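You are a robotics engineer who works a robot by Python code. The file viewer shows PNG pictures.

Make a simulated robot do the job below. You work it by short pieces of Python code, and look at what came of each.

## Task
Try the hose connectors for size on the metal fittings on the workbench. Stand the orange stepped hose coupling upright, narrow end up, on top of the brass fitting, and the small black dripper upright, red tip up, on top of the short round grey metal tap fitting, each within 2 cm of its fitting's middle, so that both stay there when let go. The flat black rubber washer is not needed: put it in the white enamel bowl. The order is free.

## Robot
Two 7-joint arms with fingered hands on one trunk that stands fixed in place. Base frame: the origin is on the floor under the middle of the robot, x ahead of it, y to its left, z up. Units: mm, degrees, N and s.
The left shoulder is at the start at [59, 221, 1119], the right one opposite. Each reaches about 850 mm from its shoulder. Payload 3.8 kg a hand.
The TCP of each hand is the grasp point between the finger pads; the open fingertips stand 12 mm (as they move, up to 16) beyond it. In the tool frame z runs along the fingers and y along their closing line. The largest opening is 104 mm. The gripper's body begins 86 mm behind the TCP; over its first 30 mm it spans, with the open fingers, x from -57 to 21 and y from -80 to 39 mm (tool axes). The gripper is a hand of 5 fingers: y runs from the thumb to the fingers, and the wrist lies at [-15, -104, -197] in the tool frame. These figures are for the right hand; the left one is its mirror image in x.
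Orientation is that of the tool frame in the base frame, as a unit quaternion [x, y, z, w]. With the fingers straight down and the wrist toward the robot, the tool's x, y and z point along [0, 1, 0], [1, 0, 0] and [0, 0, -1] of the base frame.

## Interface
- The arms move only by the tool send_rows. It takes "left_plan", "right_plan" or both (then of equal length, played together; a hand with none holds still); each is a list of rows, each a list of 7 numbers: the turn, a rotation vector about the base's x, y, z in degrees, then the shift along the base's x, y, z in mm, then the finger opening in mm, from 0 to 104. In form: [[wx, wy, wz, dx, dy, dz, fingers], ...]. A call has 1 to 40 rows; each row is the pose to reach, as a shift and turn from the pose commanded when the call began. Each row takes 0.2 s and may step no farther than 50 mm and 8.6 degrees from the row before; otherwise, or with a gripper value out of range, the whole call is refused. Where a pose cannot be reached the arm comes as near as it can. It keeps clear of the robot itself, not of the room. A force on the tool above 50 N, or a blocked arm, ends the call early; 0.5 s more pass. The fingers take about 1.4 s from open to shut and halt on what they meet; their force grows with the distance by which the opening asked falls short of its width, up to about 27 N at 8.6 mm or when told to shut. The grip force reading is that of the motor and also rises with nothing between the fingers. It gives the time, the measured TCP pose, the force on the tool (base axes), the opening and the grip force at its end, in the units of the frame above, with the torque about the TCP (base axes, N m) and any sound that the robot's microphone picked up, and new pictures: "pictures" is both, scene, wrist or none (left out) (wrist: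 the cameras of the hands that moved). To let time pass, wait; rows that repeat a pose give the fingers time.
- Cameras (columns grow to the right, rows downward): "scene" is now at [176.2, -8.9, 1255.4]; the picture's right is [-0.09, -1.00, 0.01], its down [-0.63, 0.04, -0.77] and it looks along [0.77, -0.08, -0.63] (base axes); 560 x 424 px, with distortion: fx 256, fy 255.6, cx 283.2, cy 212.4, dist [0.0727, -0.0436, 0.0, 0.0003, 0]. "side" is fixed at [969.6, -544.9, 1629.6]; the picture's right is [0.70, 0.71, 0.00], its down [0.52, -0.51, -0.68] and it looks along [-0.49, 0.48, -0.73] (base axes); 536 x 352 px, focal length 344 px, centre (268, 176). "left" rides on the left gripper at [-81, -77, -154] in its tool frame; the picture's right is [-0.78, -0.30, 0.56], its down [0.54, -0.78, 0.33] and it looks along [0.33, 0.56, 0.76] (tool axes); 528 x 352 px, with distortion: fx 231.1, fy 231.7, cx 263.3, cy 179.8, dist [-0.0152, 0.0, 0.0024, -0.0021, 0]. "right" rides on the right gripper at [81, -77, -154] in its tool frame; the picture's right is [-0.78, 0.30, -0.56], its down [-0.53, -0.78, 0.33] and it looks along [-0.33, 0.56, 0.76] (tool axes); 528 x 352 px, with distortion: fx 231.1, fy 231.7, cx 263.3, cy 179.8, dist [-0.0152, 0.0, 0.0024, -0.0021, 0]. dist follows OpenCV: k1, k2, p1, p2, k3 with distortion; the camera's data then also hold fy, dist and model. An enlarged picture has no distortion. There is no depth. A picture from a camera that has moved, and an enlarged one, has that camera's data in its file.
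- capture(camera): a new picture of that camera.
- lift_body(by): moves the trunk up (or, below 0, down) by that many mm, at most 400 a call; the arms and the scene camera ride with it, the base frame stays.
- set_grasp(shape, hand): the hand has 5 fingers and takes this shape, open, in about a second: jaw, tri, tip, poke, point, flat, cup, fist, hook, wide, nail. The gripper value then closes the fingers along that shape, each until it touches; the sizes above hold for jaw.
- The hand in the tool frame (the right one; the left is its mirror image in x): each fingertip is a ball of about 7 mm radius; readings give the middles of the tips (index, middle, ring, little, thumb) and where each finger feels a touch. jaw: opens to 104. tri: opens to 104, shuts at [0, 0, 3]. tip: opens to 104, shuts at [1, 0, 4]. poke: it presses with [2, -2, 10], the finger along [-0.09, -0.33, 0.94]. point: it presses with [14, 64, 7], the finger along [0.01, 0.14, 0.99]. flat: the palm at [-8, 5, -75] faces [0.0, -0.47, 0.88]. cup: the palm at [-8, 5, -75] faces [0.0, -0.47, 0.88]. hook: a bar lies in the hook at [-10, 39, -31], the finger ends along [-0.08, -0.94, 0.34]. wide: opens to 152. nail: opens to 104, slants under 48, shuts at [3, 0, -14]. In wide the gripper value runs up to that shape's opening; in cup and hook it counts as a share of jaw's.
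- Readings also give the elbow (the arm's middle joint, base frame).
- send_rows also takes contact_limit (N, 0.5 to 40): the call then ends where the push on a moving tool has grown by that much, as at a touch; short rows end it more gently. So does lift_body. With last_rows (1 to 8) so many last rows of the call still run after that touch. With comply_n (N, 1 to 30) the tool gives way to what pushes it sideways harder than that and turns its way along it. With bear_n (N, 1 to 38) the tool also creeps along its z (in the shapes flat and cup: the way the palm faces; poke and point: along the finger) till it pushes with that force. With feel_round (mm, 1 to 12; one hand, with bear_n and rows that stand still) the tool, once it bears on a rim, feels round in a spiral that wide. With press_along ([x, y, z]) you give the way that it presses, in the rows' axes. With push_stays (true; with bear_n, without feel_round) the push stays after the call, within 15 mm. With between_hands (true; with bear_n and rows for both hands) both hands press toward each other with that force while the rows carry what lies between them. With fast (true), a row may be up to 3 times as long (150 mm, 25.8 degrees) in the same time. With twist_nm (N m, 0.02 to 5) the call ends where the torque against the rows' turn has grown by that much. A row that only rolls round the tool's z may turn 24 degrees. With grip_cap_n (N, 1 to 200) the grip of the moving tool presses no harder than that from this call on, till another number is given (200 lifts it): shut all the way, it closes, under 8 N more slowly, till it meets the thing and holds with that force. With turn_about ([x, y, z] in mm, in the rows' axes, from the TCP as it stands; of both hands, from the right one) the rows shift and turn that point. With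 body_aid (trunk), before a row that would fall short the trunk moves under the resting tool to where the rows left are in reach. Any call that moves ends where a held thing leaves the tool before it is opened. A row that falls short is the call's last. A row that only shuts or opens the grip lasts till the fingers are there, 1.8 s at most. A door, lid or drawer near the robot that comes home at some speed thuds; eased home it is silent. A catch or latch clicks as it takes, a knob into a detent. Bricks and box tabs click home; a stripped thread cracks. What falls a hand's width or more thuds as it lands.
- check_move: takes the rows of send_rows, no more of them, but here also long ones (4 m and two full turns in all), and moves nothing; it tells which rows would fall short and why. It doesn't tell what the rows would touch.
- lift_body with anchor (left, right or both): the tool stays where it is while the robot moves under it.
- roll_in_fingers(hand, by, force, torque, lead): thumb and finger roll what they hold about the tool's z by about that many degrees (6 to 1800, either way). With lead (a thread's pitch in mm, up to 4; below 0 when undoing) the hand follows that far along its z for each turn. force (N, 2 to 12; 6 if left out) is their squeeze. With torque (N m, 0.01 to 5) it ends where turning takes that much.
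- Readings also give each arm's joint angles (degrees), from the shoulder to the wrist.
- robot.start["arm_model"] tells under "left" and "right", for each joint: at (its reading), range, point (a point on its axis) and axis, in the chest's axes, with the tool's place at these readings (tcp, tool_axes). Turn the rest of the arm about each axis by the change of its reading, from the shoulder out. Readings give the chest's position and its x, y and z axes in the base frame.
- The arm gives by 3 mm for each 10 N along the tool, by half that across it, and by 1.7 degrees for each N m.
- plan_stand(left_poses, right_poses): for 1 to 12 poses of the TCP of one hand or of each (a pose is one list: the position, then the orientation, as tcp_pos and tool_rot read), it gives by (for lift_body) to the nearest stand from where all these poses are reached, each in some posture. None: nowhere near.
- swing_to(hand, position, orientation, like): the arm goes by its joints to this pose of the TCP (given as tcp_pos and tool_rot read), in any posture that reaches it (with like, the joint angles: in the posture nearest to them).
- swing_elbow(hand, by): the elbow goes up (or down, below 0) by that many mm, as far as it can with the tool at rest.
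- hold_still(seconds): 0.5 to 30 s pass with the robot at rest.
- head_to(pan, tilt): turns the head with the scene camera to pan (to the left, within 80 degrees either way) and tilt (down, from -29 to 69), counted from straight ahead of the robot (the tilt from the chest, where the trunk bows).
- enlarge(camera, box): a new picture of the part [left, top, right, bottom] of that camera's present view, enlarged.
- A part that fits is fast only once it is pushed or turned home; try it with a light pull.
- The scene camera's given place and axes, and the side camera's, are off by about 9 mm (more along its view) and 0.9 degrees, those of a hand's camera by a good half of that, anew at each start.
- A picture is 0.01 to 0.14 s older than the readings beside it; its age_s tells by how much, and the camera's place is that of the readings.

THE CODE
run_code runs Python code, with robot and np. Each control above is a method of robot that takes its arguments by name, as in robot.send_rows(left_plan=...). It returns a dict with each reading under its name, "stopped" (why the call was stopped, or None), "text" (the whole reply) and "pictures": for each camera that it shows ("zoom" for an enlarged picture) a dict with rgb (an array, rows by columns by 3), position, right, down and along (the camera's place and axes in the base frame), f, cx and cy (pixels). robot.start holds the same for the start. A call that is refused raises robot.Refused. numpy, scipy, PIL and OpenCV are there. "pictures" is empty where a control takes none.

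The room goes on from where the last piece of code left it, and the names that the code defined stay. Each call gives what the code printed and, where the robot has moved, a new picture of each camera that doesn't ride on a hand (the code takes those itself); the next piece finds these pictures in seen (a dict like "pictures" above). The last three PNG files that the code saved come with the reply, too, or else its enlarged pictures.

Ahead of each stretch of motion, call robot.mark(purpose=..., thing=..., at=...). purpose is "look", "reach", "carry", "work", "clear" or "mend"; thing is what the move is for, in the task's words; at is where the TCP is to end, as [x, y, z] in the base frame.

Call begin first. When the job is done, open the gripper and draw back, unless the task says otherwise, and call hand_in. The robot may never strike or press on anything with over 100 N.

Request:
begin()

```text
The code runs in /workdir/runs/start0.
t: 0.0
left_tcp_pos: [473.9, 65.0, 1130.0]
left_tool_rot: [0.707, 0.707, 0.0, 0.0]
left_force: [0.3, 0.3, 0.6]
left_moment: [0.0, -0.02, -0.02]
left_gripper_width: 103.9
left_grasp_force: 0.0
left_shape: jaw
left_fingertips: [[-5.8, 57.6, 2.3], [10.9, 59.1, 3.7], [27.9, 60.0, -0.7], [42.9, 56.0, -18.8], [0.1, -58.8, 2.7]]
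left_joint angles: [99.1, 29.2, -52.3, 111.4, 63.2, -115.2, 65.1]
left_elbow: [329.1, 344.5, 1136.1]
right_tcp_pos: [449.9, -307.1, 1112.8]
right_tool_rot: [0.708, 0.706, 0.001, 0.0]
right_force: [-0.7, -0.4, -0.1]
right_moment: [0.0, 0.01, 0.01]
right_gripper_width: 103.5
right_grasp_force: 0.1
right_shape: jaw
right_fingertips: [[5.4, 57.8, 2.7], [-11.5, 58.9, 3.3], [-28.1, 58.8, 0.2], [-44.0, 57.2, -19.2], [-0.4, -58.8, 2.2]]
right_joint angles: [67.3, 65.2, -14.7, 120.8, 73.2, -107.7, 35.8]
right_elbow: [182.9, -483.9, 1076.2]
trunk travel left (down, up): [-200.0, 256.0]
chest position: [19.3, 0.1, 1125.6]
chest axes: [[0.9851, -0.0002, -0.1722], [0.0002, 1.0, 0.0001], [0.1722, -0.0001, 0.9851]]
head pan, tilt: [-5.0, 29.4]
at 0 s; pictures: scene, side
```

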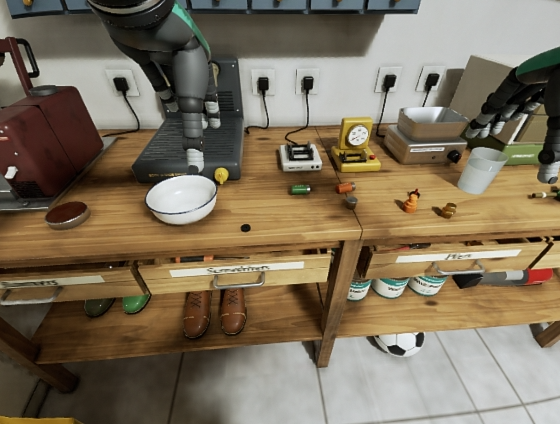

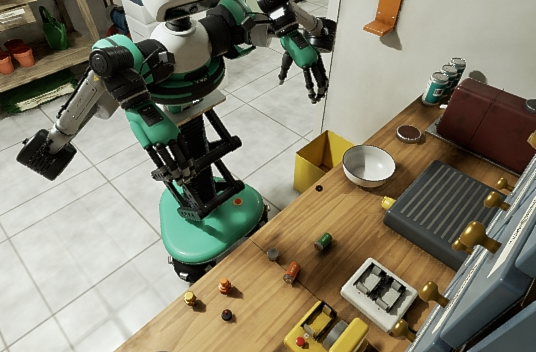

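```python
print(robot.start.keys())
for k,v in robot.start['pictures'].items():
    print(k,{a:b for a,b in v.items() if a!='rgb'})
z1=robot.enlarge(camera='scene',box=[380,170,480,240])
z2=robot.enlarge(camera='scene',box=[280,160,380,230])
z3=robot.enlarge(camera='side',box=[170,230,320,330])
print(z1['text'])
```

```text
dict_keys(['stopped', 'text', 't', 'left_tcp_pos', 'left_tool_rot', 'left_force', 'left_moment', 'left_gripper_width', 'left_grasp_force', 'left_shape', 'left_fingertips', 'left_joint angles', 'left_elbow', 'right_tcp_pos', 'right_tool_rot', 'right_force', 'right_moment', 'right_gripper_width', 'right_grasp_force', 'right_shape', 'right_fingertips', 'right_joint angles', 'right_elbow', 'trunk travel left (down, up)', 'chest position', 'chest axes', 'head pan, tilt', 'pictures', 'arm_model'])
scene {'position': array([ 176.2,   -8.9, 1255.4]), 'right': array([-0.0855, -0.9962,  0.0148]), 'down': array([-0.6313,  0.0426, -0.7744]), 'along': array([ 0.7709, -0.0756, -0.6325]), 'f': 256.0, 'cx': 283.2, 'cy': 212.4, 'fy': 255.6, 'dist': array([ 0.0727, -0.0436,  0.    ,  0.0003,  0.    ]), 'model': 'radial', 'age_s': 0.033}
right {'position': array([ 375. , -225.3, 1266.6]), 'right': array([ 0.2953, -0.7765,  0.5565]), 'down': array([-0.778 , -0.5336, -0.3318]), 'along': array([ 0.5546, -0.335 , -0.7617]), 'f': 231.1, 'cx': 263.3, 'cy': 179.8, 'fy': 231.7, 'dist': array([-0.0152,  0.    ,  0.0024, -0.0021,  0.    ]), 'model': 'radial', 'age_s': 0.047}
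left {'position': array([ 397.7,  -15.6, 1283.1]), 'right': array([-0.297 , -0.7755, -0.557 ]), 'down': array([-0.7761,  0.536 , -0.3324]), 'along': array([ 0.5564,  0.3336, -0.7611]), 'f': 231.1, 'cx': 263.3, 'cy': 179.8, 'fy': 231.7, 'dist': array([-0.0152,  0.    ,  0.0024, -0.0021,  0.    ]), 'model': 'radial', 'age_s': 0.032}
side {'position': array([ 969.6, -544.9, 1629.6]), 'right': array([0.7047, 0.7095, 0.    ]), 'down': array([ 0.5177, -0.5141, -0.6839]), 'along': array([-0.4852,  0.4819, -0.7296]), 'f': 344.4, 'cx': 268.0, 'cy': 176.0, 'age_s': 0.022}
5.85 times; it has an f, cx and cy of its own
at 0 s; pictures: 002_zoom.png, 003_zoom.png, 004_zoom.png
```

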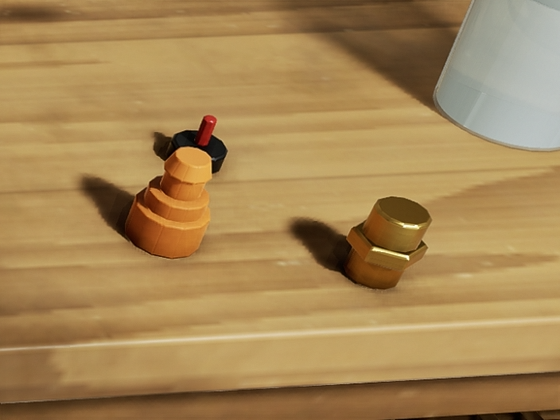

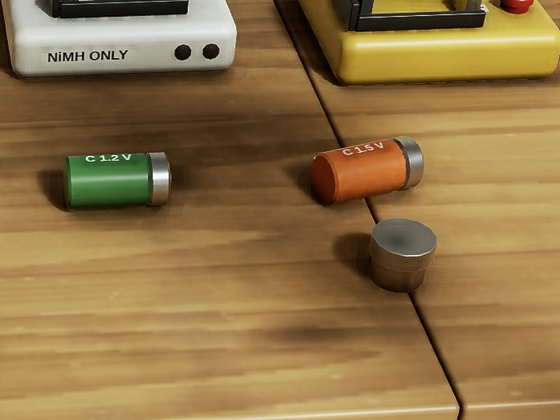

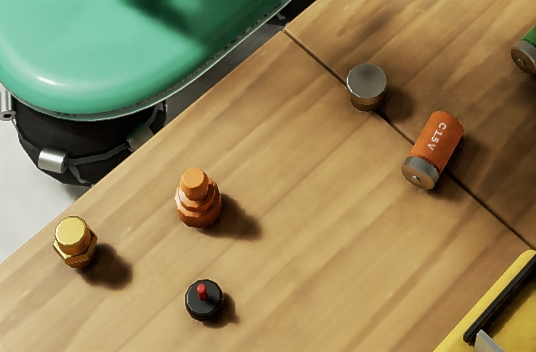

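```python
from PIL import Image
import cv2
def save(p,name,scale=1):
    im=Image.fromarray(p['rgb'].astype(np.uint8))
    if scale!=1: im=im.resize((int(im.width*scale),int(im.height*scale)),Image.LANCZOS)
    im.save(name)
P=robot.start['pictures']
save(P['right'],'r.png',2);save(P['left'],'l.png',2)
z4=robot.enlarge(camera='scene',box=[140,160,280,265])
save(z4['pictures']['zoom'],'z4.png')
for z in (z1,z2,z3,z4):
    print({a:b for a,b in z['pictures']['zoom'].items() if a!='rgb'})
print(robot.start['arm_model'])
```

```text
{'position': array([ 176.2,   -8.9, 1255.4]), 'right': array([-0.0855, -0.9962,  0.0148]), 'down': array([-0.6313,  0.0426, -0.7744]), 'along': array([ 0.7709, -0.0756, -0.6325]), 'f': 1496.5, 'cx': -559.6, 'cy': 252.7, 'age_s': 0.033}
{'position': array([ 176.2,   -8.9, 1255.4]), 'right': array([-0.0855, -0.9962,  0.0148]), 'down': array([-0.6313,  0.0426, -0.7744]), 'along': array([ 0.7709, -0.0756, -0.6325]), 'f': 1447.2, 'cx': 17.9, 'cy': 308.1, 'age_s': 0.033}
{'position': array([ 969.6, -544.9, 1629.6]), 'right': array([0.7047, 0.7095, 0.    ]), 'down': array([ 0.5177, -0.5141, -0.6839]), 'along': array([-0.4852,  0.4819, -0.7296]), 'f': 1212.3, 'cx': 349.0, 'cy': -190.1, 'age_s': 0.022}
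{'position': array([ 176.2,   -8.9, 1255.4]), 'right': array([-0.0855, -0.9962,  0.0148]), 'down': array([-0.6313,  0.0426, -0.7744]), 'along': array([ 0.7709, -0.0756, -0.6325]), 'f': 1025.6, 'cx': 568.2, 'cy': 209.6, 'age_s': 0.033}
{'left': {'at': [99.13, 29.17, -52.29, 111.4, 63.23, -115.17, 65.12], 'range': [[-66.0, 170.0], [-23.0, 147.0], [-147.0, 147.0], [2.0, 144.0], [-164.0, 164.0], [-115.0, 115.0], [-172.0, 172.0]], 'point': [[39.7, 152.1, 0.2], [39.7, 221.2, 0.2], [115.2, 263.9, 12.4], [299.8, 343.1, 60.4], [321.3, 262.9, 131.1], [310.0, 79.8, 257.9], [350.2, 79.8, 220.3]], 'axis': [[0.0, -1.0, 0.0001], [-0.1589, 0.0001, 0.9873], [-0.8621, -0.4875, -0.1388], [0.4201, -0.5341, -0.7337], [0.0506, 0.821, -0.5687], [-0.6197, -0.4207, -0.6625], [-0.7303, 0.0001, 0.6831]], 'slides': [False, False, False, False, False, False, False], 'tcp': [446.8, 64.7, 81.6], 'tool_axes': [[0.0001, 1.0, -0.0001], [0.9851, -0.0001, 0.1722], [0.1722, -0.0001, -0.9851]]}, 'right': {'at': [67.25, 65.21, -14.74, 120.83, 73.17, -107.73, 35.78], 'range': [[-66.0, 170.0], [-23.0, 147.0], [-147.0, 147.0], [2.0, 144.0], [-164.0, 164.0], [-115.0, 115.0], [-172.0, 172.0]], 'point': [[39.7, -152.0, 0.2], [39.7, -221.0, 0.2], [73.5, -300.6, -14.0], [170.0, -483.0, -23.3], [220.8, -446.0, 65.8], [288.9, -321.8, 238.0], [329.1, -321.8, 200.4]], 'axis': [[0.0, -1.0, 0.0001], [-0.3864, -0.0001, -0.9223], [0.3868, -0.9078, -0.162], [-0.7115, -0.4055, 0.5739], [0.3056, 0.5568, 0.7723], [0.3997, -0.8113, 0.4267], [0.73, 0.0002, -0.6834]], 'slides': [False, False, False, False, False, False, False], 'tcp': [425.7, -306.8, 61.7], 'tool_axes': [[-0.0002, 1.0, 0.0001], [0.9851, 0.0002, 0.1717], [0.1717, 0.0001, -0.9851]]}}
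at 0 s; pictures: r.png, l.png, z4.png
```

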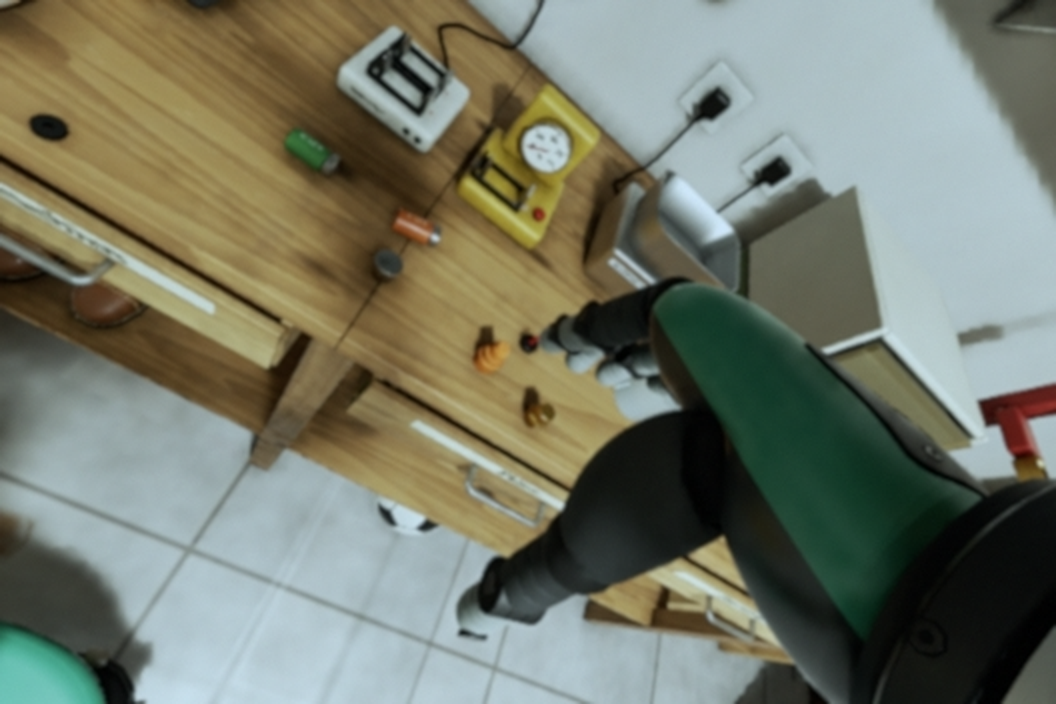

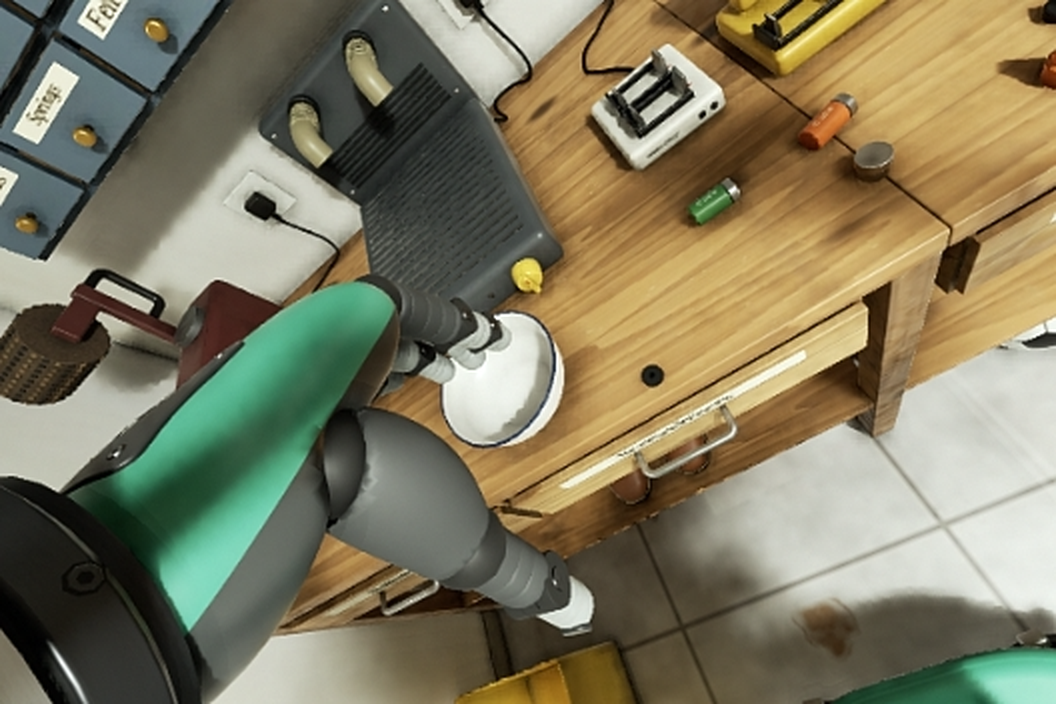

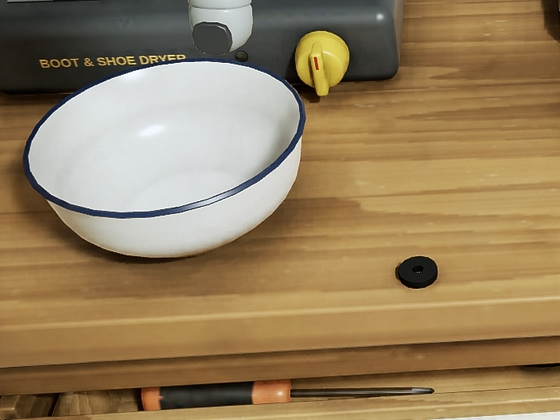

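```python
Z={}
def zoom(cam,box,name):
    r=robot.enlarge(camera=cam,box=box)
    p=r['pictures']['zoom'];Z[name]=p
    save(p,name+'.png')
    return p
zoom('right',[215,145,305,215],'rA')
zoom('right',[140,70,230,150],'rB')
zoom('left',[390,30,480,100],'lB')
```

```text
at 0 s; pictures: rA.png, rB.png, lB.png
```

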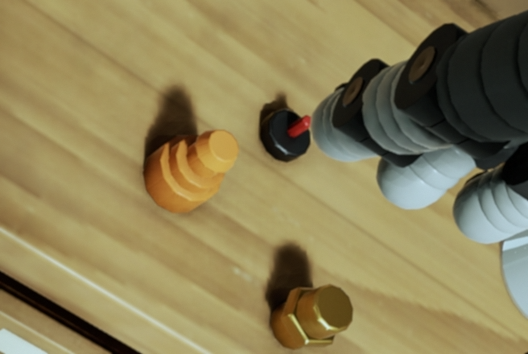

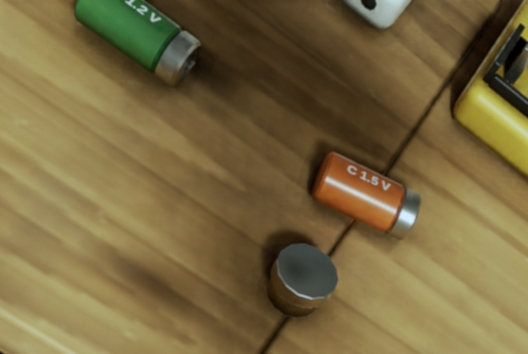

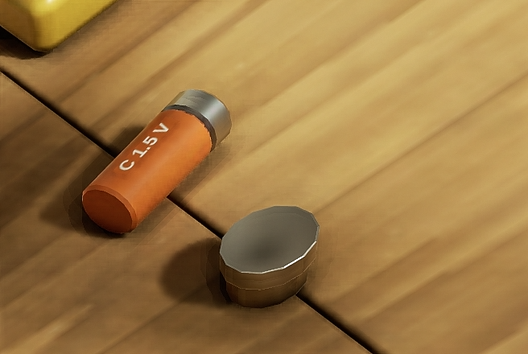

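```python
zoom('left',[290,155,380,215],'lW')
zoom('right',[0,35,90,95],'rW')
zoom('side',[300,135,410,205],'sW')
```

```text
at 0 s; pictures: lW.png, rW.png, sW.png
```

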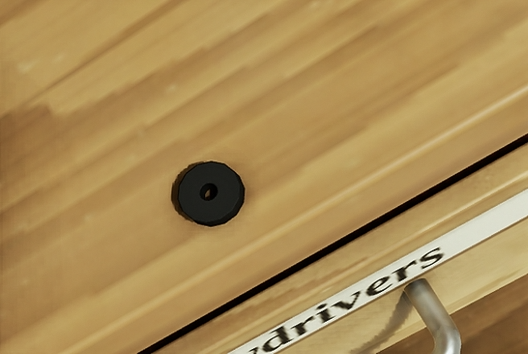

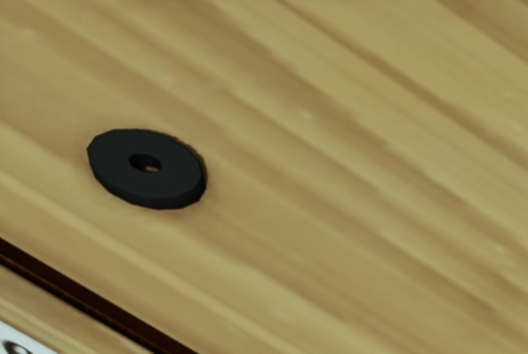

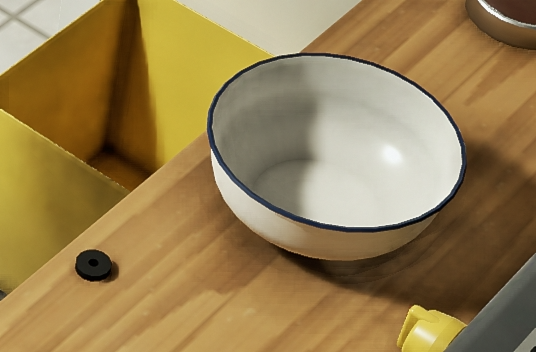

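```python
zoom('side',[170,268,260,328],'sA')
zoom('side',[250,228,340,288],'sB')
zoom('scene',[200,190,290,260],'cW')
```

```text
at 0 s; pictures: sA.png, sB.png, cW.png
```

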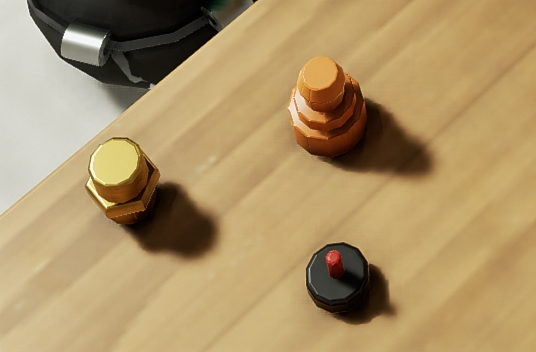

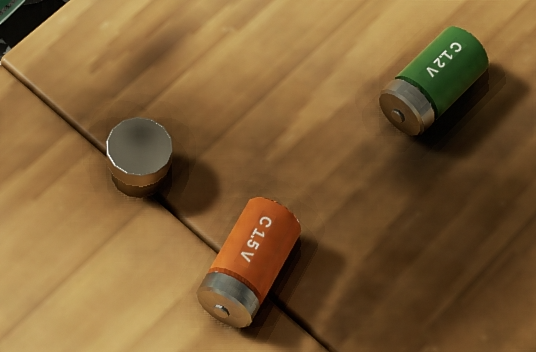

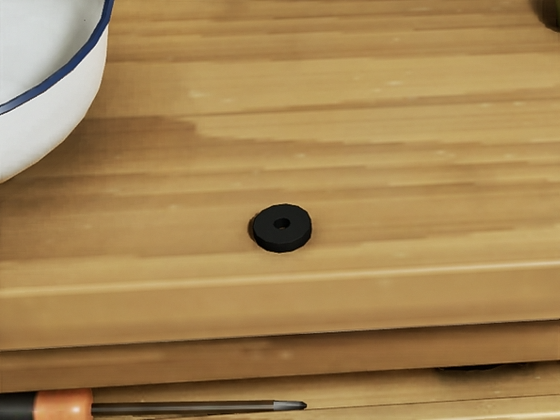

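```python
from scipy.optimize import least_squares
from scipy.spatial.transform import Rotation as Rot
Z['cA']=z1['pictures']['zoom'];Z['cB']=z2['pictures']['zoom'];Z['cBowl']=z4['pictures']['zoom']
camof={'c':'scene','s':'side','r':'right','l':'left'}
obs={
'coup':[('cA',188,158),('sA',320,73),('rA',223,145)],
'brass':[('cA',403,211),('sA',115,161),('rA',334,306)],
'drip':[('cA',209,119),('sA',333,256),('rA',307,120)],
'grey':[('cB',404,238),('sB',139,146),('rB',307,271),('lB',270,239)],
'wash':[('cW',282,223),('sW',93,262),('lW',209,191),('rW',145,162)],
}
def Rm(p): return np.array([p['right'],p['down'],p['along']]).T
def corr(p,d):
    # d: errors in the camera's own frame (3 shift, 3 rot deg)
    R=Rm(p); U,_,Vt=np.linalg.svd(R);R=U@Vt
    return np.array(p['position'])+R@d[:3], R@Rot.from_rotvec(np.radians(d[3:])).as_matrix()
def proj(p,X,d=np.zeros(6)):
    c,R=corr(p,d); q=(np.asarray(X)-c)@R
    x=q[...,0]/q[...,2];y=q[...,1]/q[...,2]
    if p.get('dist') is not None:
        k1,k2,p1,p2,k3=p['dist'];r2=x*x+y*y;s=1+k1*r2+k2*r2**2+k3*r2**3
        x,y=x*s+2*p1*x*y+p2*(r2+2*x*x),y*s+p1*(r2+2*y*y)+2*p2*x*y
    return np.stack([p['cx']+p['f']*x,p['cy']+p.get('fy',p['f'])*y],-1)
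def ray(p,u,v,d=np.zeros(6)):
    c,R=corr(p,d)
    if p.get('dist') is not None:
        K=np.array([[p['f'],0,p['cx']],[0,p['fy'],p['cy']],[0,0,1]])
        x,y=cv2.undistortPoints(np.array([[[u,v]]],float),K,np.array(p['dist']))[0,0]
    else: x,y=(u-p['cx'])/p['f'],(v-p['cy'])/p['f']
    w=R@np.array([x,y,1]);return c,w/np.linalg.norm(w)
def onz(p,u,v,z,d=np.zeros(6)):
    c,w=ray(p,u,v,d);return c+w*(z-c[2])/w[2]
def tri(ob,D=None):
    A=np.zeros((3,3));b=np.zeros(3)
    for n,u,v in ob:
        c,w=ray(Z[n],u,v,D[n[0]] if D else np.zeros(6));M=np.eye(3)-np.outer(w,w);A+=M;b+=M@c
    return np.linalg.solve(A,b)
for k in obs: print(k,tri(obs[k]).round(1))
sig={'c':[5,5,7,.55,.55,.55],'s':[5,5,7,.55,.55,.55],'r':[3,3,4,.3,.3,.3],'l':[3,3,4,.3,.3,.3]}
def ba(obs,extra=None,show=True):
    names=list(obs);cs='csrl'
    x0=np.concatenate([np.zeros(24)]+[tri(obs[k]) for k in names])
    def unpack(x): return {c:x[6*i:6*i+6] for i,c in enumerate(cs)},{k:x[24+3*i:27+3*i] for i,k in enumerate(names)}
    def res(x):
        D,X=unpack(x);r=[]
        for c in cs:r+=list(D[c]/sig[c])
        for k in names:
            for n,u,v in obs[k]:r+=list((proj(Z[n],X[k],D[n[0]])-[u,v])/1.2)
        if extra:r+=extra(D,X)
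        return np.array(r)
    s=least_squares(res,x0);D,X=unpack(s.x)
    C=np.linalg.inv(s.jac.T@s.jac);sd=np.sqrt(np.diag(C))
    if show:
        print('cost',2*s.cost)
        for c in cs:print(c,D[c].round(2))
        for i,k in enumerate(names):print(k,X[k].round(1),sd[24+3*i:27+3*i].round(1),[tuple((proj(Z[n],X[k],D[n[0]])-[u,v]).round(1)) for n,u,v in obs[k]])
    return D,X
np.set_printoptions(suppress=True,legacy='1.25')
D,X=ba(obs)
```

```text
coup [ 643.  -360.5  900.4]
brass [ 612.3 -436.5  893. ]
drip [ 693.9 -399.7  883. ]
grey [ 664.  -220.8  878.3]
wash [600.6  38.1 864.7]
cost 14.311428249062137
c [-3.43  1.84 -6.84 -0.41 -0.48  0.27]
s [ 0.62 -0.43 -0.92  0.03  0.36  0.33]
r [-0.65 -1.93 -1.22  0.11 -0.09  0.27]
l [ 3.2  -1.47  0.   -0.01  0.24 -0.35]
coup [ 643.9 -356.7  895.6] [3.4 3.  4.5] [(1.6, 0.1), (0.8, 0.2), (-0.9, -0.6)]
brass [ 612.3 -433.   888.3] [3.3 3.5 4.6] [(-0.6, -0.4), (-0.2, 0.0), (0.1, 0.6)]
drip [ 694.9 -396.2  877.9] [3.7 3.3 4.7] [(-0.3, 0.4), (-0.3, -0.1), (0.3, -0.4)]
grey [ 665.4 -218.5  875.8] [3.5 2.6 4.7] [(-0.7, 0.1), (-0.4, -0.2), (0.5, 0.6), (-0.3, -0.2)]
wash [603.3  43.1 859.6] [3.5 3.1 5.5] [(-0.1, -0.1), (0.3, 0.1), (0.5, 0.1), (0.0, -0.2)]
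at 0 s; pictures: none, as the robot has not moved
```

```python
def crop(n,cx,cy,h=70,s=5,circles=(),D_=None,grid=True):
    p=Z[n];im=p['rgb'].astype(np.uint8)
    M=np.array([[s,0,-(cx-h)*s],[0,s,-(cy-h)*s]],float)
    o=cv2.warpAffine(im,M,(2*h*s,2*h*s),flags=cv2.INTER_CUBIC)
    o=(255*(o/255.)**0.75).astype(np.uint8)
    for c,r in circles:
        t=np.linspace(0,2*np.pi,60);pts=np.array(c)+np.stack([r*np.cos(t),r*np.sin(t),0*t],1)
        uv=proj(p,pts,(D_ or D).get(n[0],np.zeros(6)))
        uv=(uv-[cx-h,cy-h])*s
        cv2.polylines(o,[(uv*16).astype(np.int32)],False,(0,255,255),1,cv2.LINE_AA,4)
    if grid:
        for g in range(int(np.ceil((cx-h)/20))*20,cx+h,20):
            x=int((g-cx+h)*s);cv2.line(o,(x,0),(x,8),(255,255,255),1);cv2.putText(o,str(g),(x-12,22),0,.4,(255,255,255),1)
        for g in range(int(np.ceil((cy-h)/20))*20,cy+h,20):
            y=int((g-cy+h)*s);cv2.line(o,(0,y),(8,y),(255,255,255),1);cv2.putText(o,str(g),(10,y+4),0,.4,(255,255,255),1)
    return o
def sheet(name,ims,cols=3):
    rows=[]
    while len(ims)%cols: ims=ims+[np.zeros_like(ims[0])]
    for i in range(0,len(ims),cols):rows.append(np.hstack(ims[i:i+cols]))
    Image.fromarray(np.vstack(rows)).save(name)
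sheet('a.png',[crop('cA',180,190,80,3),crop('sA',328,105,80,3),crop('rA',190,170,80,3),crop('cA',390,240,80,3),crop('sA',120,180,80,3),crop('rA',310,310,80,3)])
sheet('b.png',[crop('cA',200,145,48,5),crop('sA',338,278,48,5),crop('rA',288,135,48,5),crop('cB',404,255,48,5),crop('sB',139,156,48,5),crop('rB',303,280,48,5)])
sheet('c.png',[crop('cW',282,228,48,5),crop('lW',209,193,48,5),crop('sW',93,265,48,5)])
```

```text
at 0 s; pictures: a.png, b.png, c.png
```

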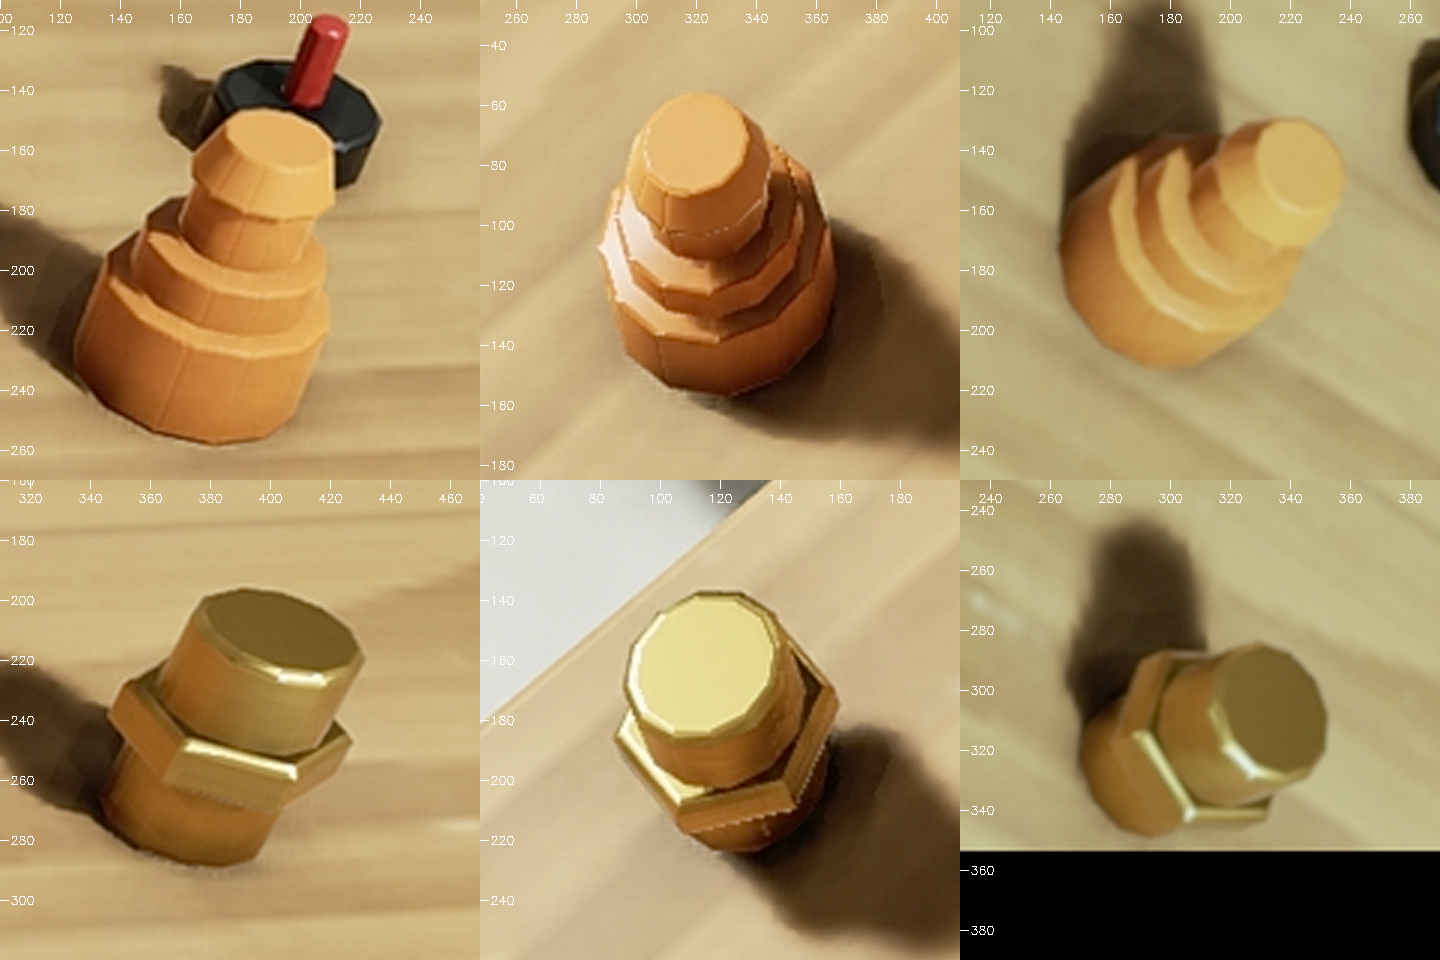

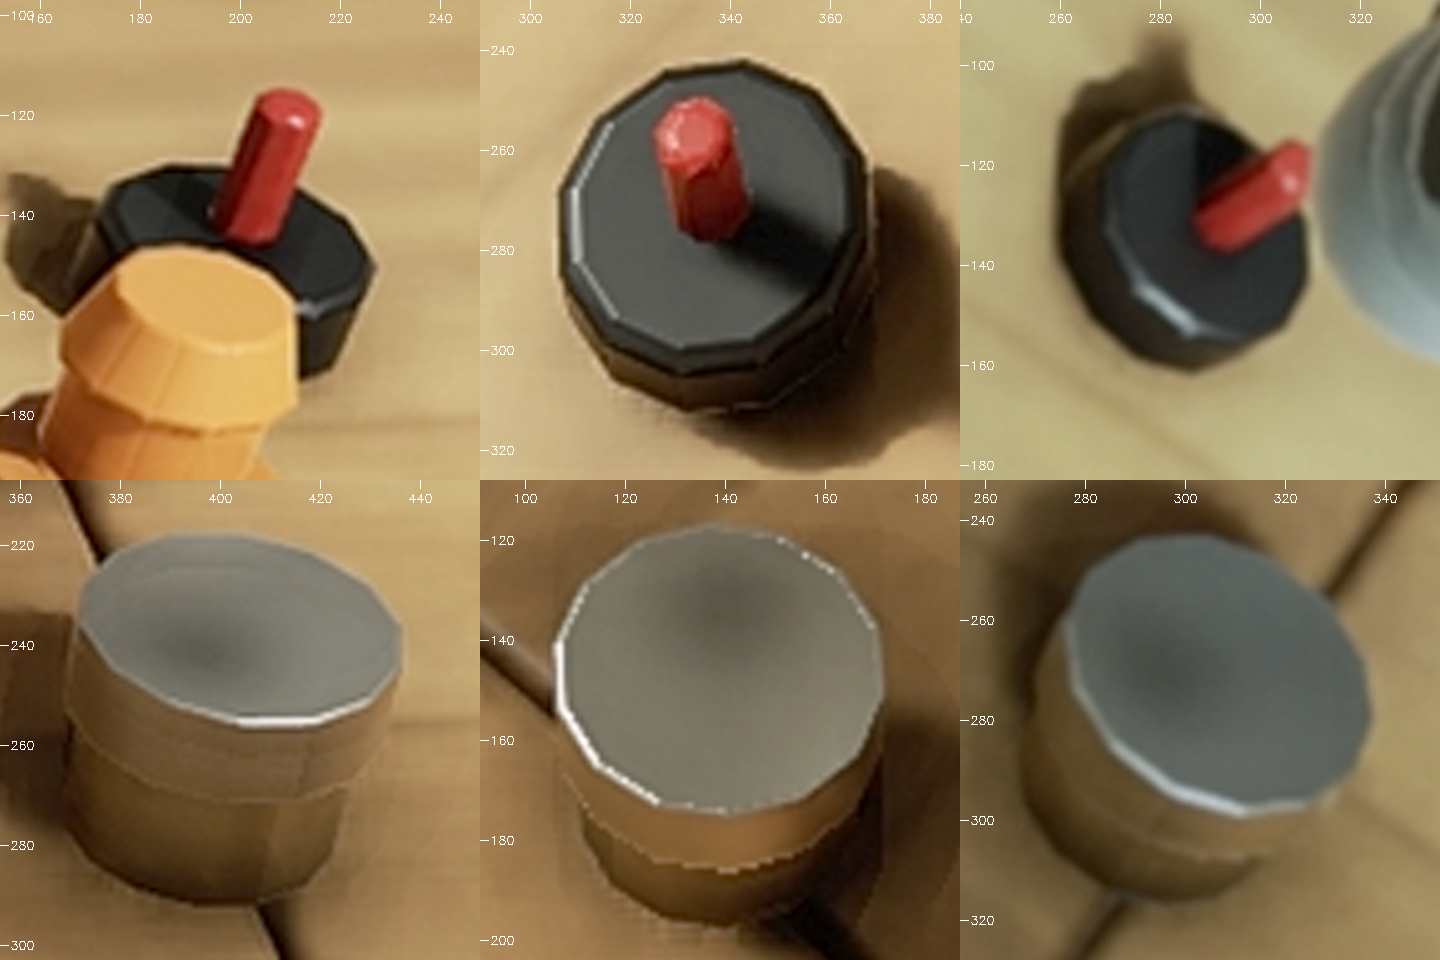

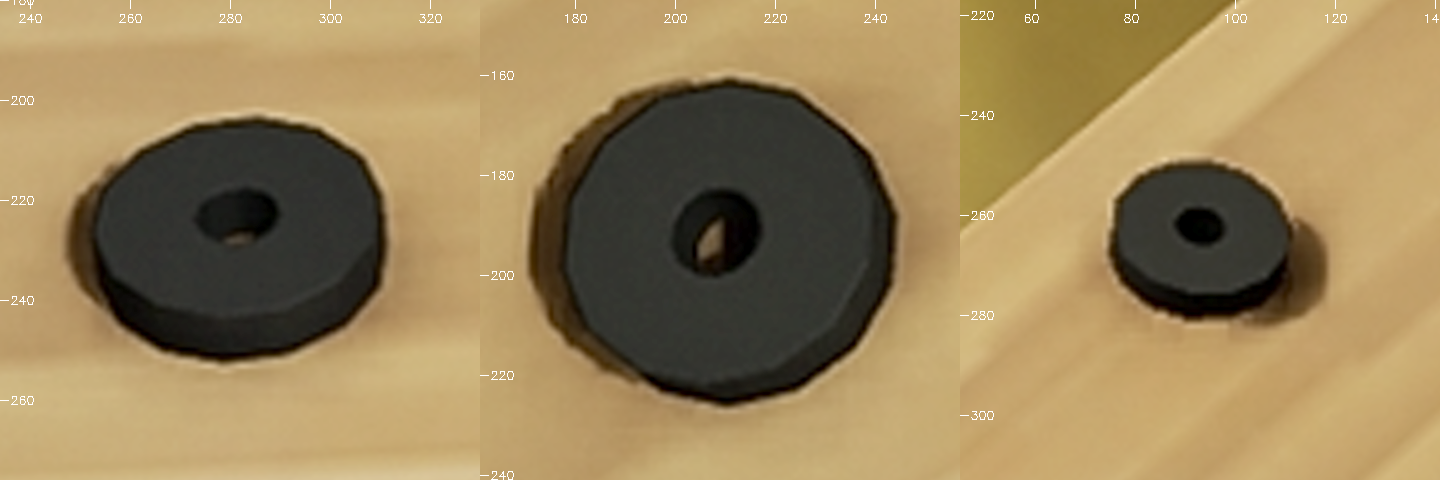

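```python
obs={
'coup':[('cA',193,157),('sA',320,73),('rA',223,144.5)],
'brass':[('cA',403,211),('sA',115,161),('rA',333,307)],
'drip':[('cA',209.5,119),('sA',333,256),('rA',307,121)],
'grey':[('cB',404,237),('sB',139,146),('rB',306.5,271),('lB',270,239)],
'wash':[('cW',281.5,223),('sW',93,262),('lW',208.5,191.5),('rW',145,162)],
}
D,X=ba(obs)
def circ(top,prof): return [([top[0],top[1],top[2]-d],r) for d,r in prof]
M={'coup':[(0,7),(7,9),(20,12),(27,15.5),(42,15.5)],'brass':[(0,11),(33,11)],'drip':[(0,3),(13,12.5),(23,12.5)],'grey':[(0,13),(9,13),(21,11.5)],'wash':[(0,10.5),(5,10.5)]}
def show():
    c={k:circ(X[k],M[k]) for k in M}
    sheet('a.png',[crop('cA',180,190,80,3,c['coup']),crop('sA',328,105,80,3,c['coup']),crop('rA',190,170,80,3,c['coup']),crop('cA',390,240,80,3,c['brass']),crop('sA',120,180,80,3,c['brass']),crop('rA',310,310,80,3,c['brass'])])
    sheet('b.png',[crop('cA',200,145,48,5,c['drip']),crop('sA',338,278,48,5,c['drip']),crop('rA',288,135,48,5,c['drip']),crop('cB',404,255,48,5,c['grey']),crop('sB',139,156,48,5,c['grey']),crop('rB',303,280,48,5,c['grey'])])
    sheet('c.png',[crop('cW',282,228,48,5,c['wash']),crop('lW',209,193,48,5,c['wash']),crop('sW',93,265,48,5,c['wash'])])
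show()
```

```text
cost 10.941033711570675
c [-5.65  1.63 -5.39 -0.46 -0.3   0.22]
s [-0.07 -0.68 -0.54  0.03  0.41  0.36]
r [ 0.03 -1.57 -1.13  0.17 -0.15  0.23]
l [ 3.22 -1.4   0.16 -0.03  0.24 -0.37]
coup [ 643.5 -356.9  896.4] [3.4 3.  4.5] [(-0.4, -0.4), (-0.2, 0.0), (-0.0, 0.4)]
brass [ 612.  -432.6  888.3] [3.3 3.5 4.6] [(0.2, -0.1), (0.3, 0.1), (-0.1, 0.1)]
drip [ 694.5 -396.1  878. ] [3.7 3.3 4.7] [(0.3, 0.3), (-0.2, 0.0), (-0.2, -0.6)]
grey [ 665.3 -218.2  875.9] [3.5 2.6 4.7] [(-0.1, 0.4), (-0.0, -0.3), (0.4, 0.4), (-0.3, -0.2)]
wash [603.3  43.5 859.3] [3.5 3.1 5.5] [(-0.1, -0.1), (0.3, 0.2), (0.5, 0.2), (-0.0, -0.2)]
at 0 s; pictures: a.png, b.png, c.png
```

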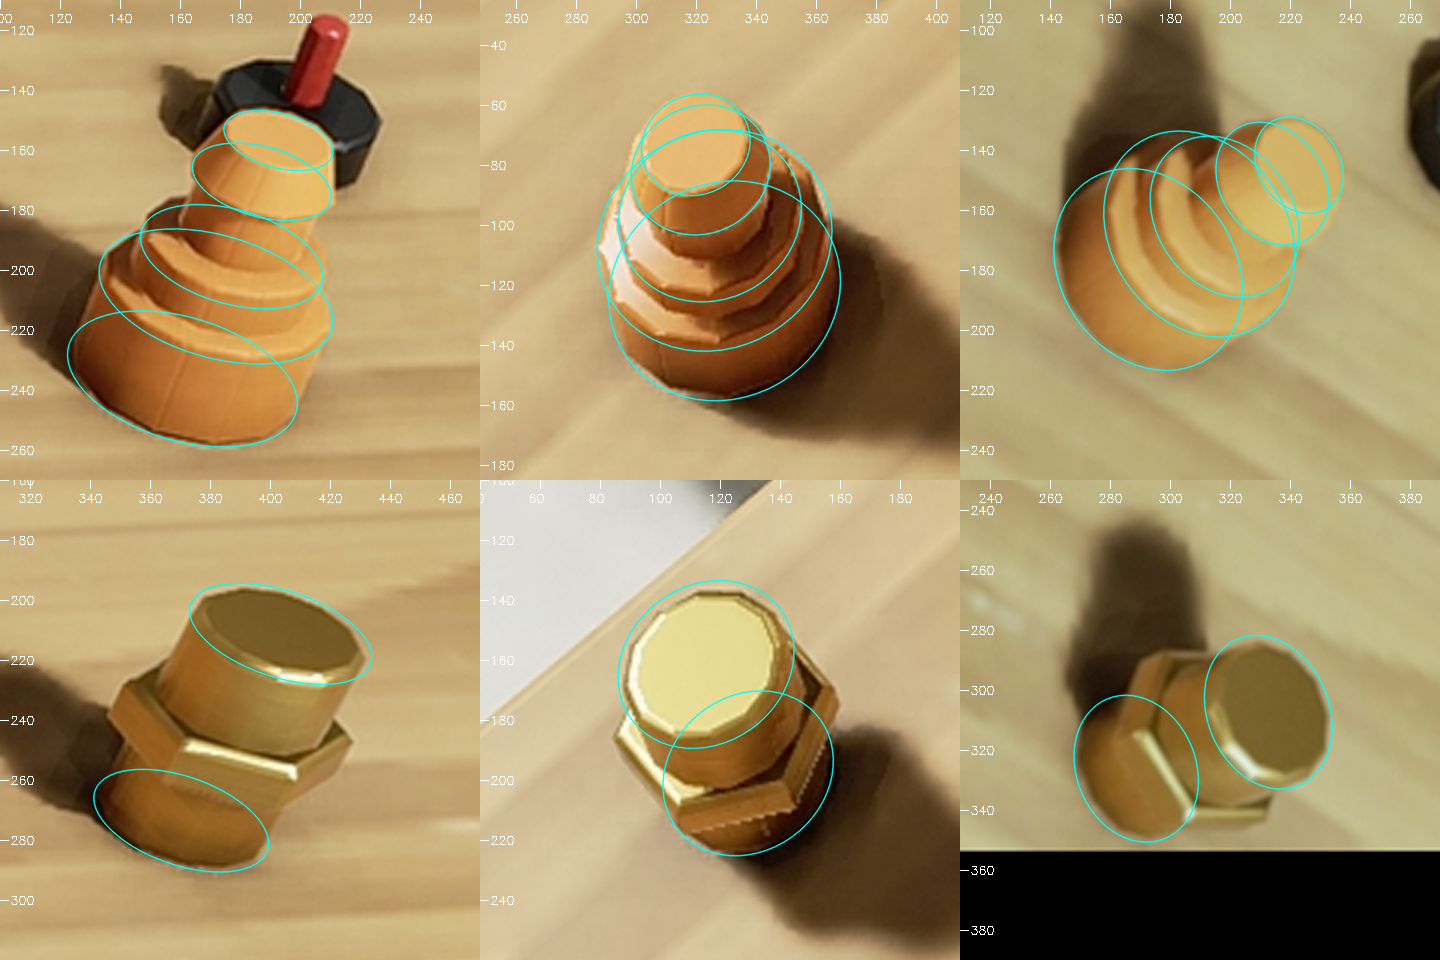

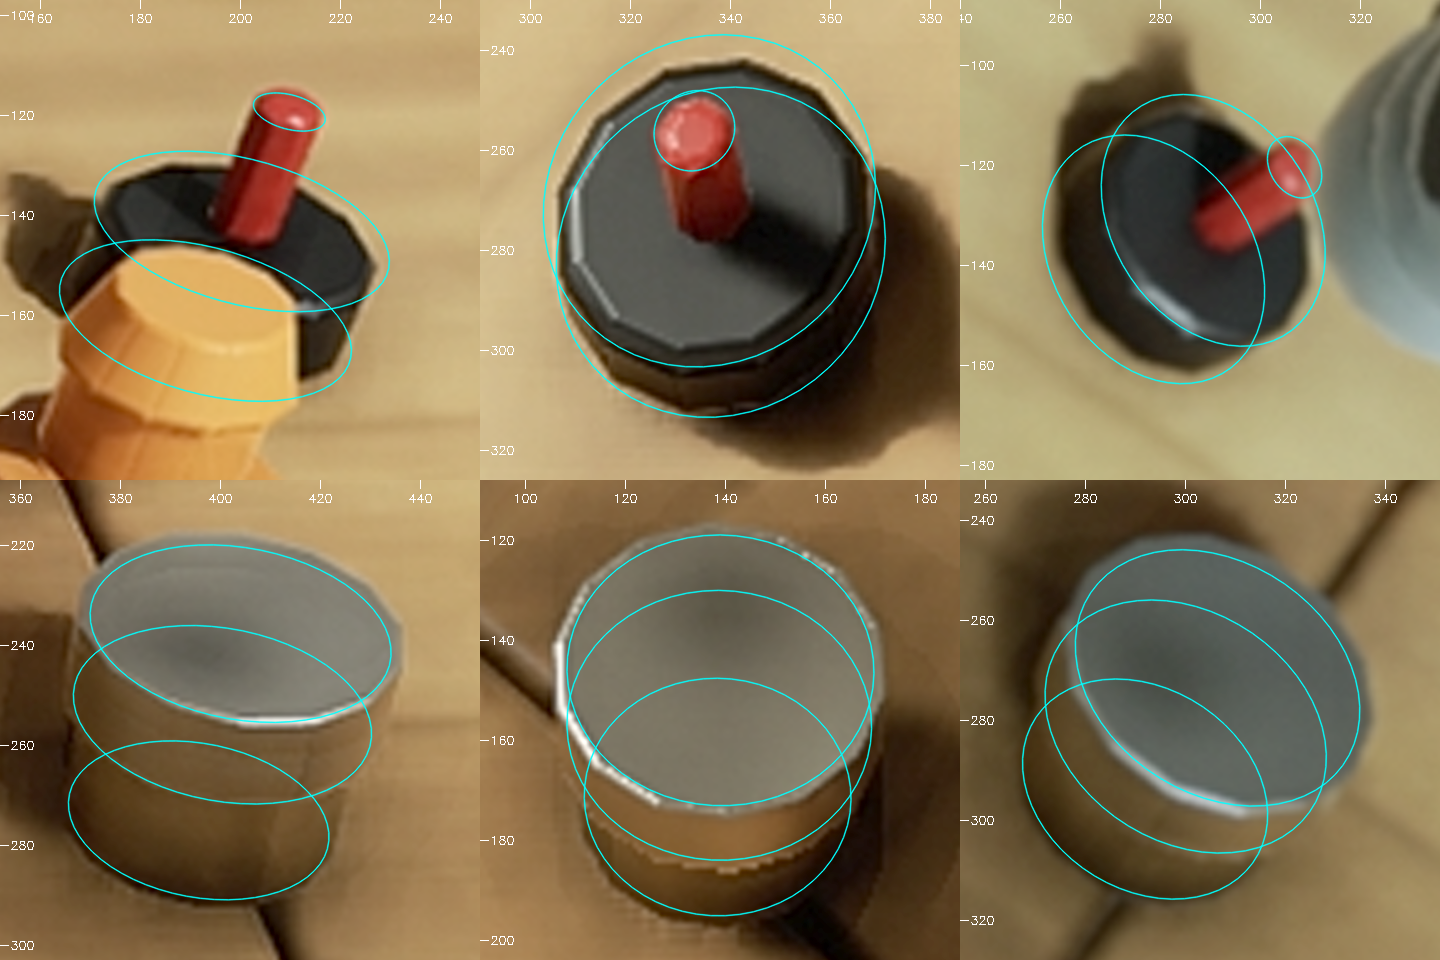

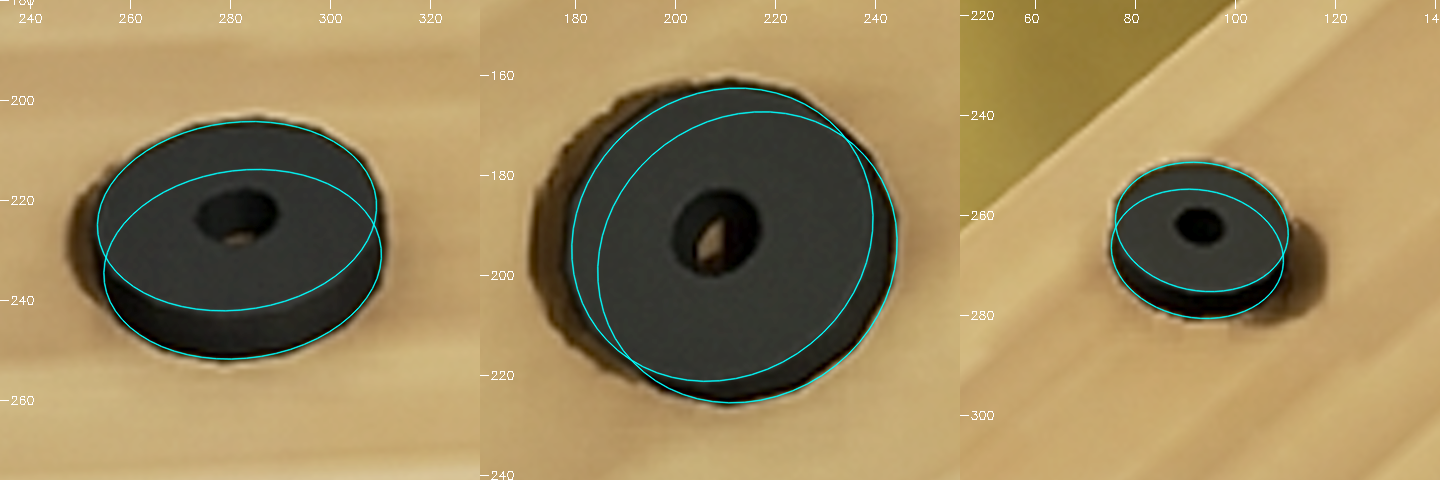

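```python
rim={'cBowl':[(23,162),(60,80),(180,58),(270,75),(304,112),(280,160),(200,205),(120,215),(55,200)],'sW':[(208,125),(240,72),(310,53),(400,76),(465,165),(430,217),(350,230),(270,207),(222,165)]}
def f(x):
    r=[]
    for n in rim:
        for u,v in rim[n]:
            q=onz(Z[n],u,v,x[2],D[n[0]]);r.append(np.hypot(*(q[:2]-x[:2]))-x[3])
    return r
s=least_squares(f,[650,190,910,70],loss='soft_l1');print('bowl',s.x.round(1),np.round(s.fun,1))
print('batt orange ends',onz(Z['sB'],224,308,868,D['s']).round(),onz(Z['cB'],322,180,868,D['c']).round())
print('green',onz(Z['sB'],400,115,868,D['s']).round())
for uv in [(459,186),(470,193),(483,193)]:print('cup base',onz(P['scene'],*uv,855,D['c']).round())
zoom('scene',[440,130,530,205],'cCup')
zoom('scene',[165,95,245,185],'cL')
zoom('scene',[460,60,560,190],'cR')
qd=[0.7071,0.7071,0,0]
for h,tgt in (('left',[603,43,870]),('left',[650,190,890]),('right',[695,-396,865]),('right',[643,-357,865]),('right',[612,-433,900]),('right',[665,-218,885])):
    d=np.array(tgt)-robot.start[h+'_tcp_pos']
    print(h,tgt,robot.check_move(**{h+'_plan':[[0,0,0,*d,40]]})['text'])
```

```text
bowl [671.3 183.1 915.5  76.8] [-0.3 18.   1.3 -3.1  0.2  0.   1.7  0.5 -0.6  0.2 -0.3  0.1 -1.3 -0.7
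  0.9 -0.5 -0.2 -0.2]
batt orange ends [ 738. -244.  868.] [ 723. -197.  868.]
green [ 732. -124.  868.]
cup base [ 732. -541.  855.]
cup base [ 698. -549.  855.]
cup base [ 696. -583.  855.]
left [603, 43, 870] every row is in reach
left fingertips at the last pose, as now bent (base frame): [[661.0, 37.0, 867.0], [662.0, 54.0, 866.0], [663.0, 71.0, 870.0], [660.0, 86.0, 889.0], [544.0, 43.0, 868.0]]
left [650, 190, 890] every row is in reach
left fingertips at the last pose, as now bent (base frame): [[708.0, 184.0, 887.0], [709.0, 201.0, 886.0], [710.0, 218.0, 890.0], [707.0, 233.0, 909.0], [591.0, 190.0, 888.0]]
right [695, -396, 865] every row is in reach
right fingertips at the last pose, as now bent (base frame): [[753.0, -390.0, 863.0], [754.0, -407.0, 862.0], [754.0, -424.0, 866.0], [752.0, -439.0, 885.0], [636.0, -396.0, 864.0]]
right [643, -357, 865] every row is in reach
right fingertips at the last pose, as now bent (base frame): [[701.0, -351.0, 863.0], [702.0, -368.0, 862.0], [702.0, -385.0, 866.0], [700.0, -400.0, 885.0], [584.0, -357.0, 864.0]]
right [612, -433, 900] every row is in reach
right fingertips at the last pose, as now bent (base frame): [[670.0, -427.0, 898.0], [671.0, -444.0, 897.0], [671.0, -461.0, 901.0], [669.0, -476.0, 920.0], [553.0, -433.0, 899.0]]
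right [665, -218, 885] every row is in reach
right fingertips at the last pose, as now bent (base frame): [[723.0, -212.0, 883.0], [724.0, -229.0, 882.0], [724.0, -246.0, 886.0], [722.0, -261.0, 905.0], [606.0, -218.0, 884.0]]
at 0 s; pictures: scene, side, cCup.png, cL.png, cR.png
```

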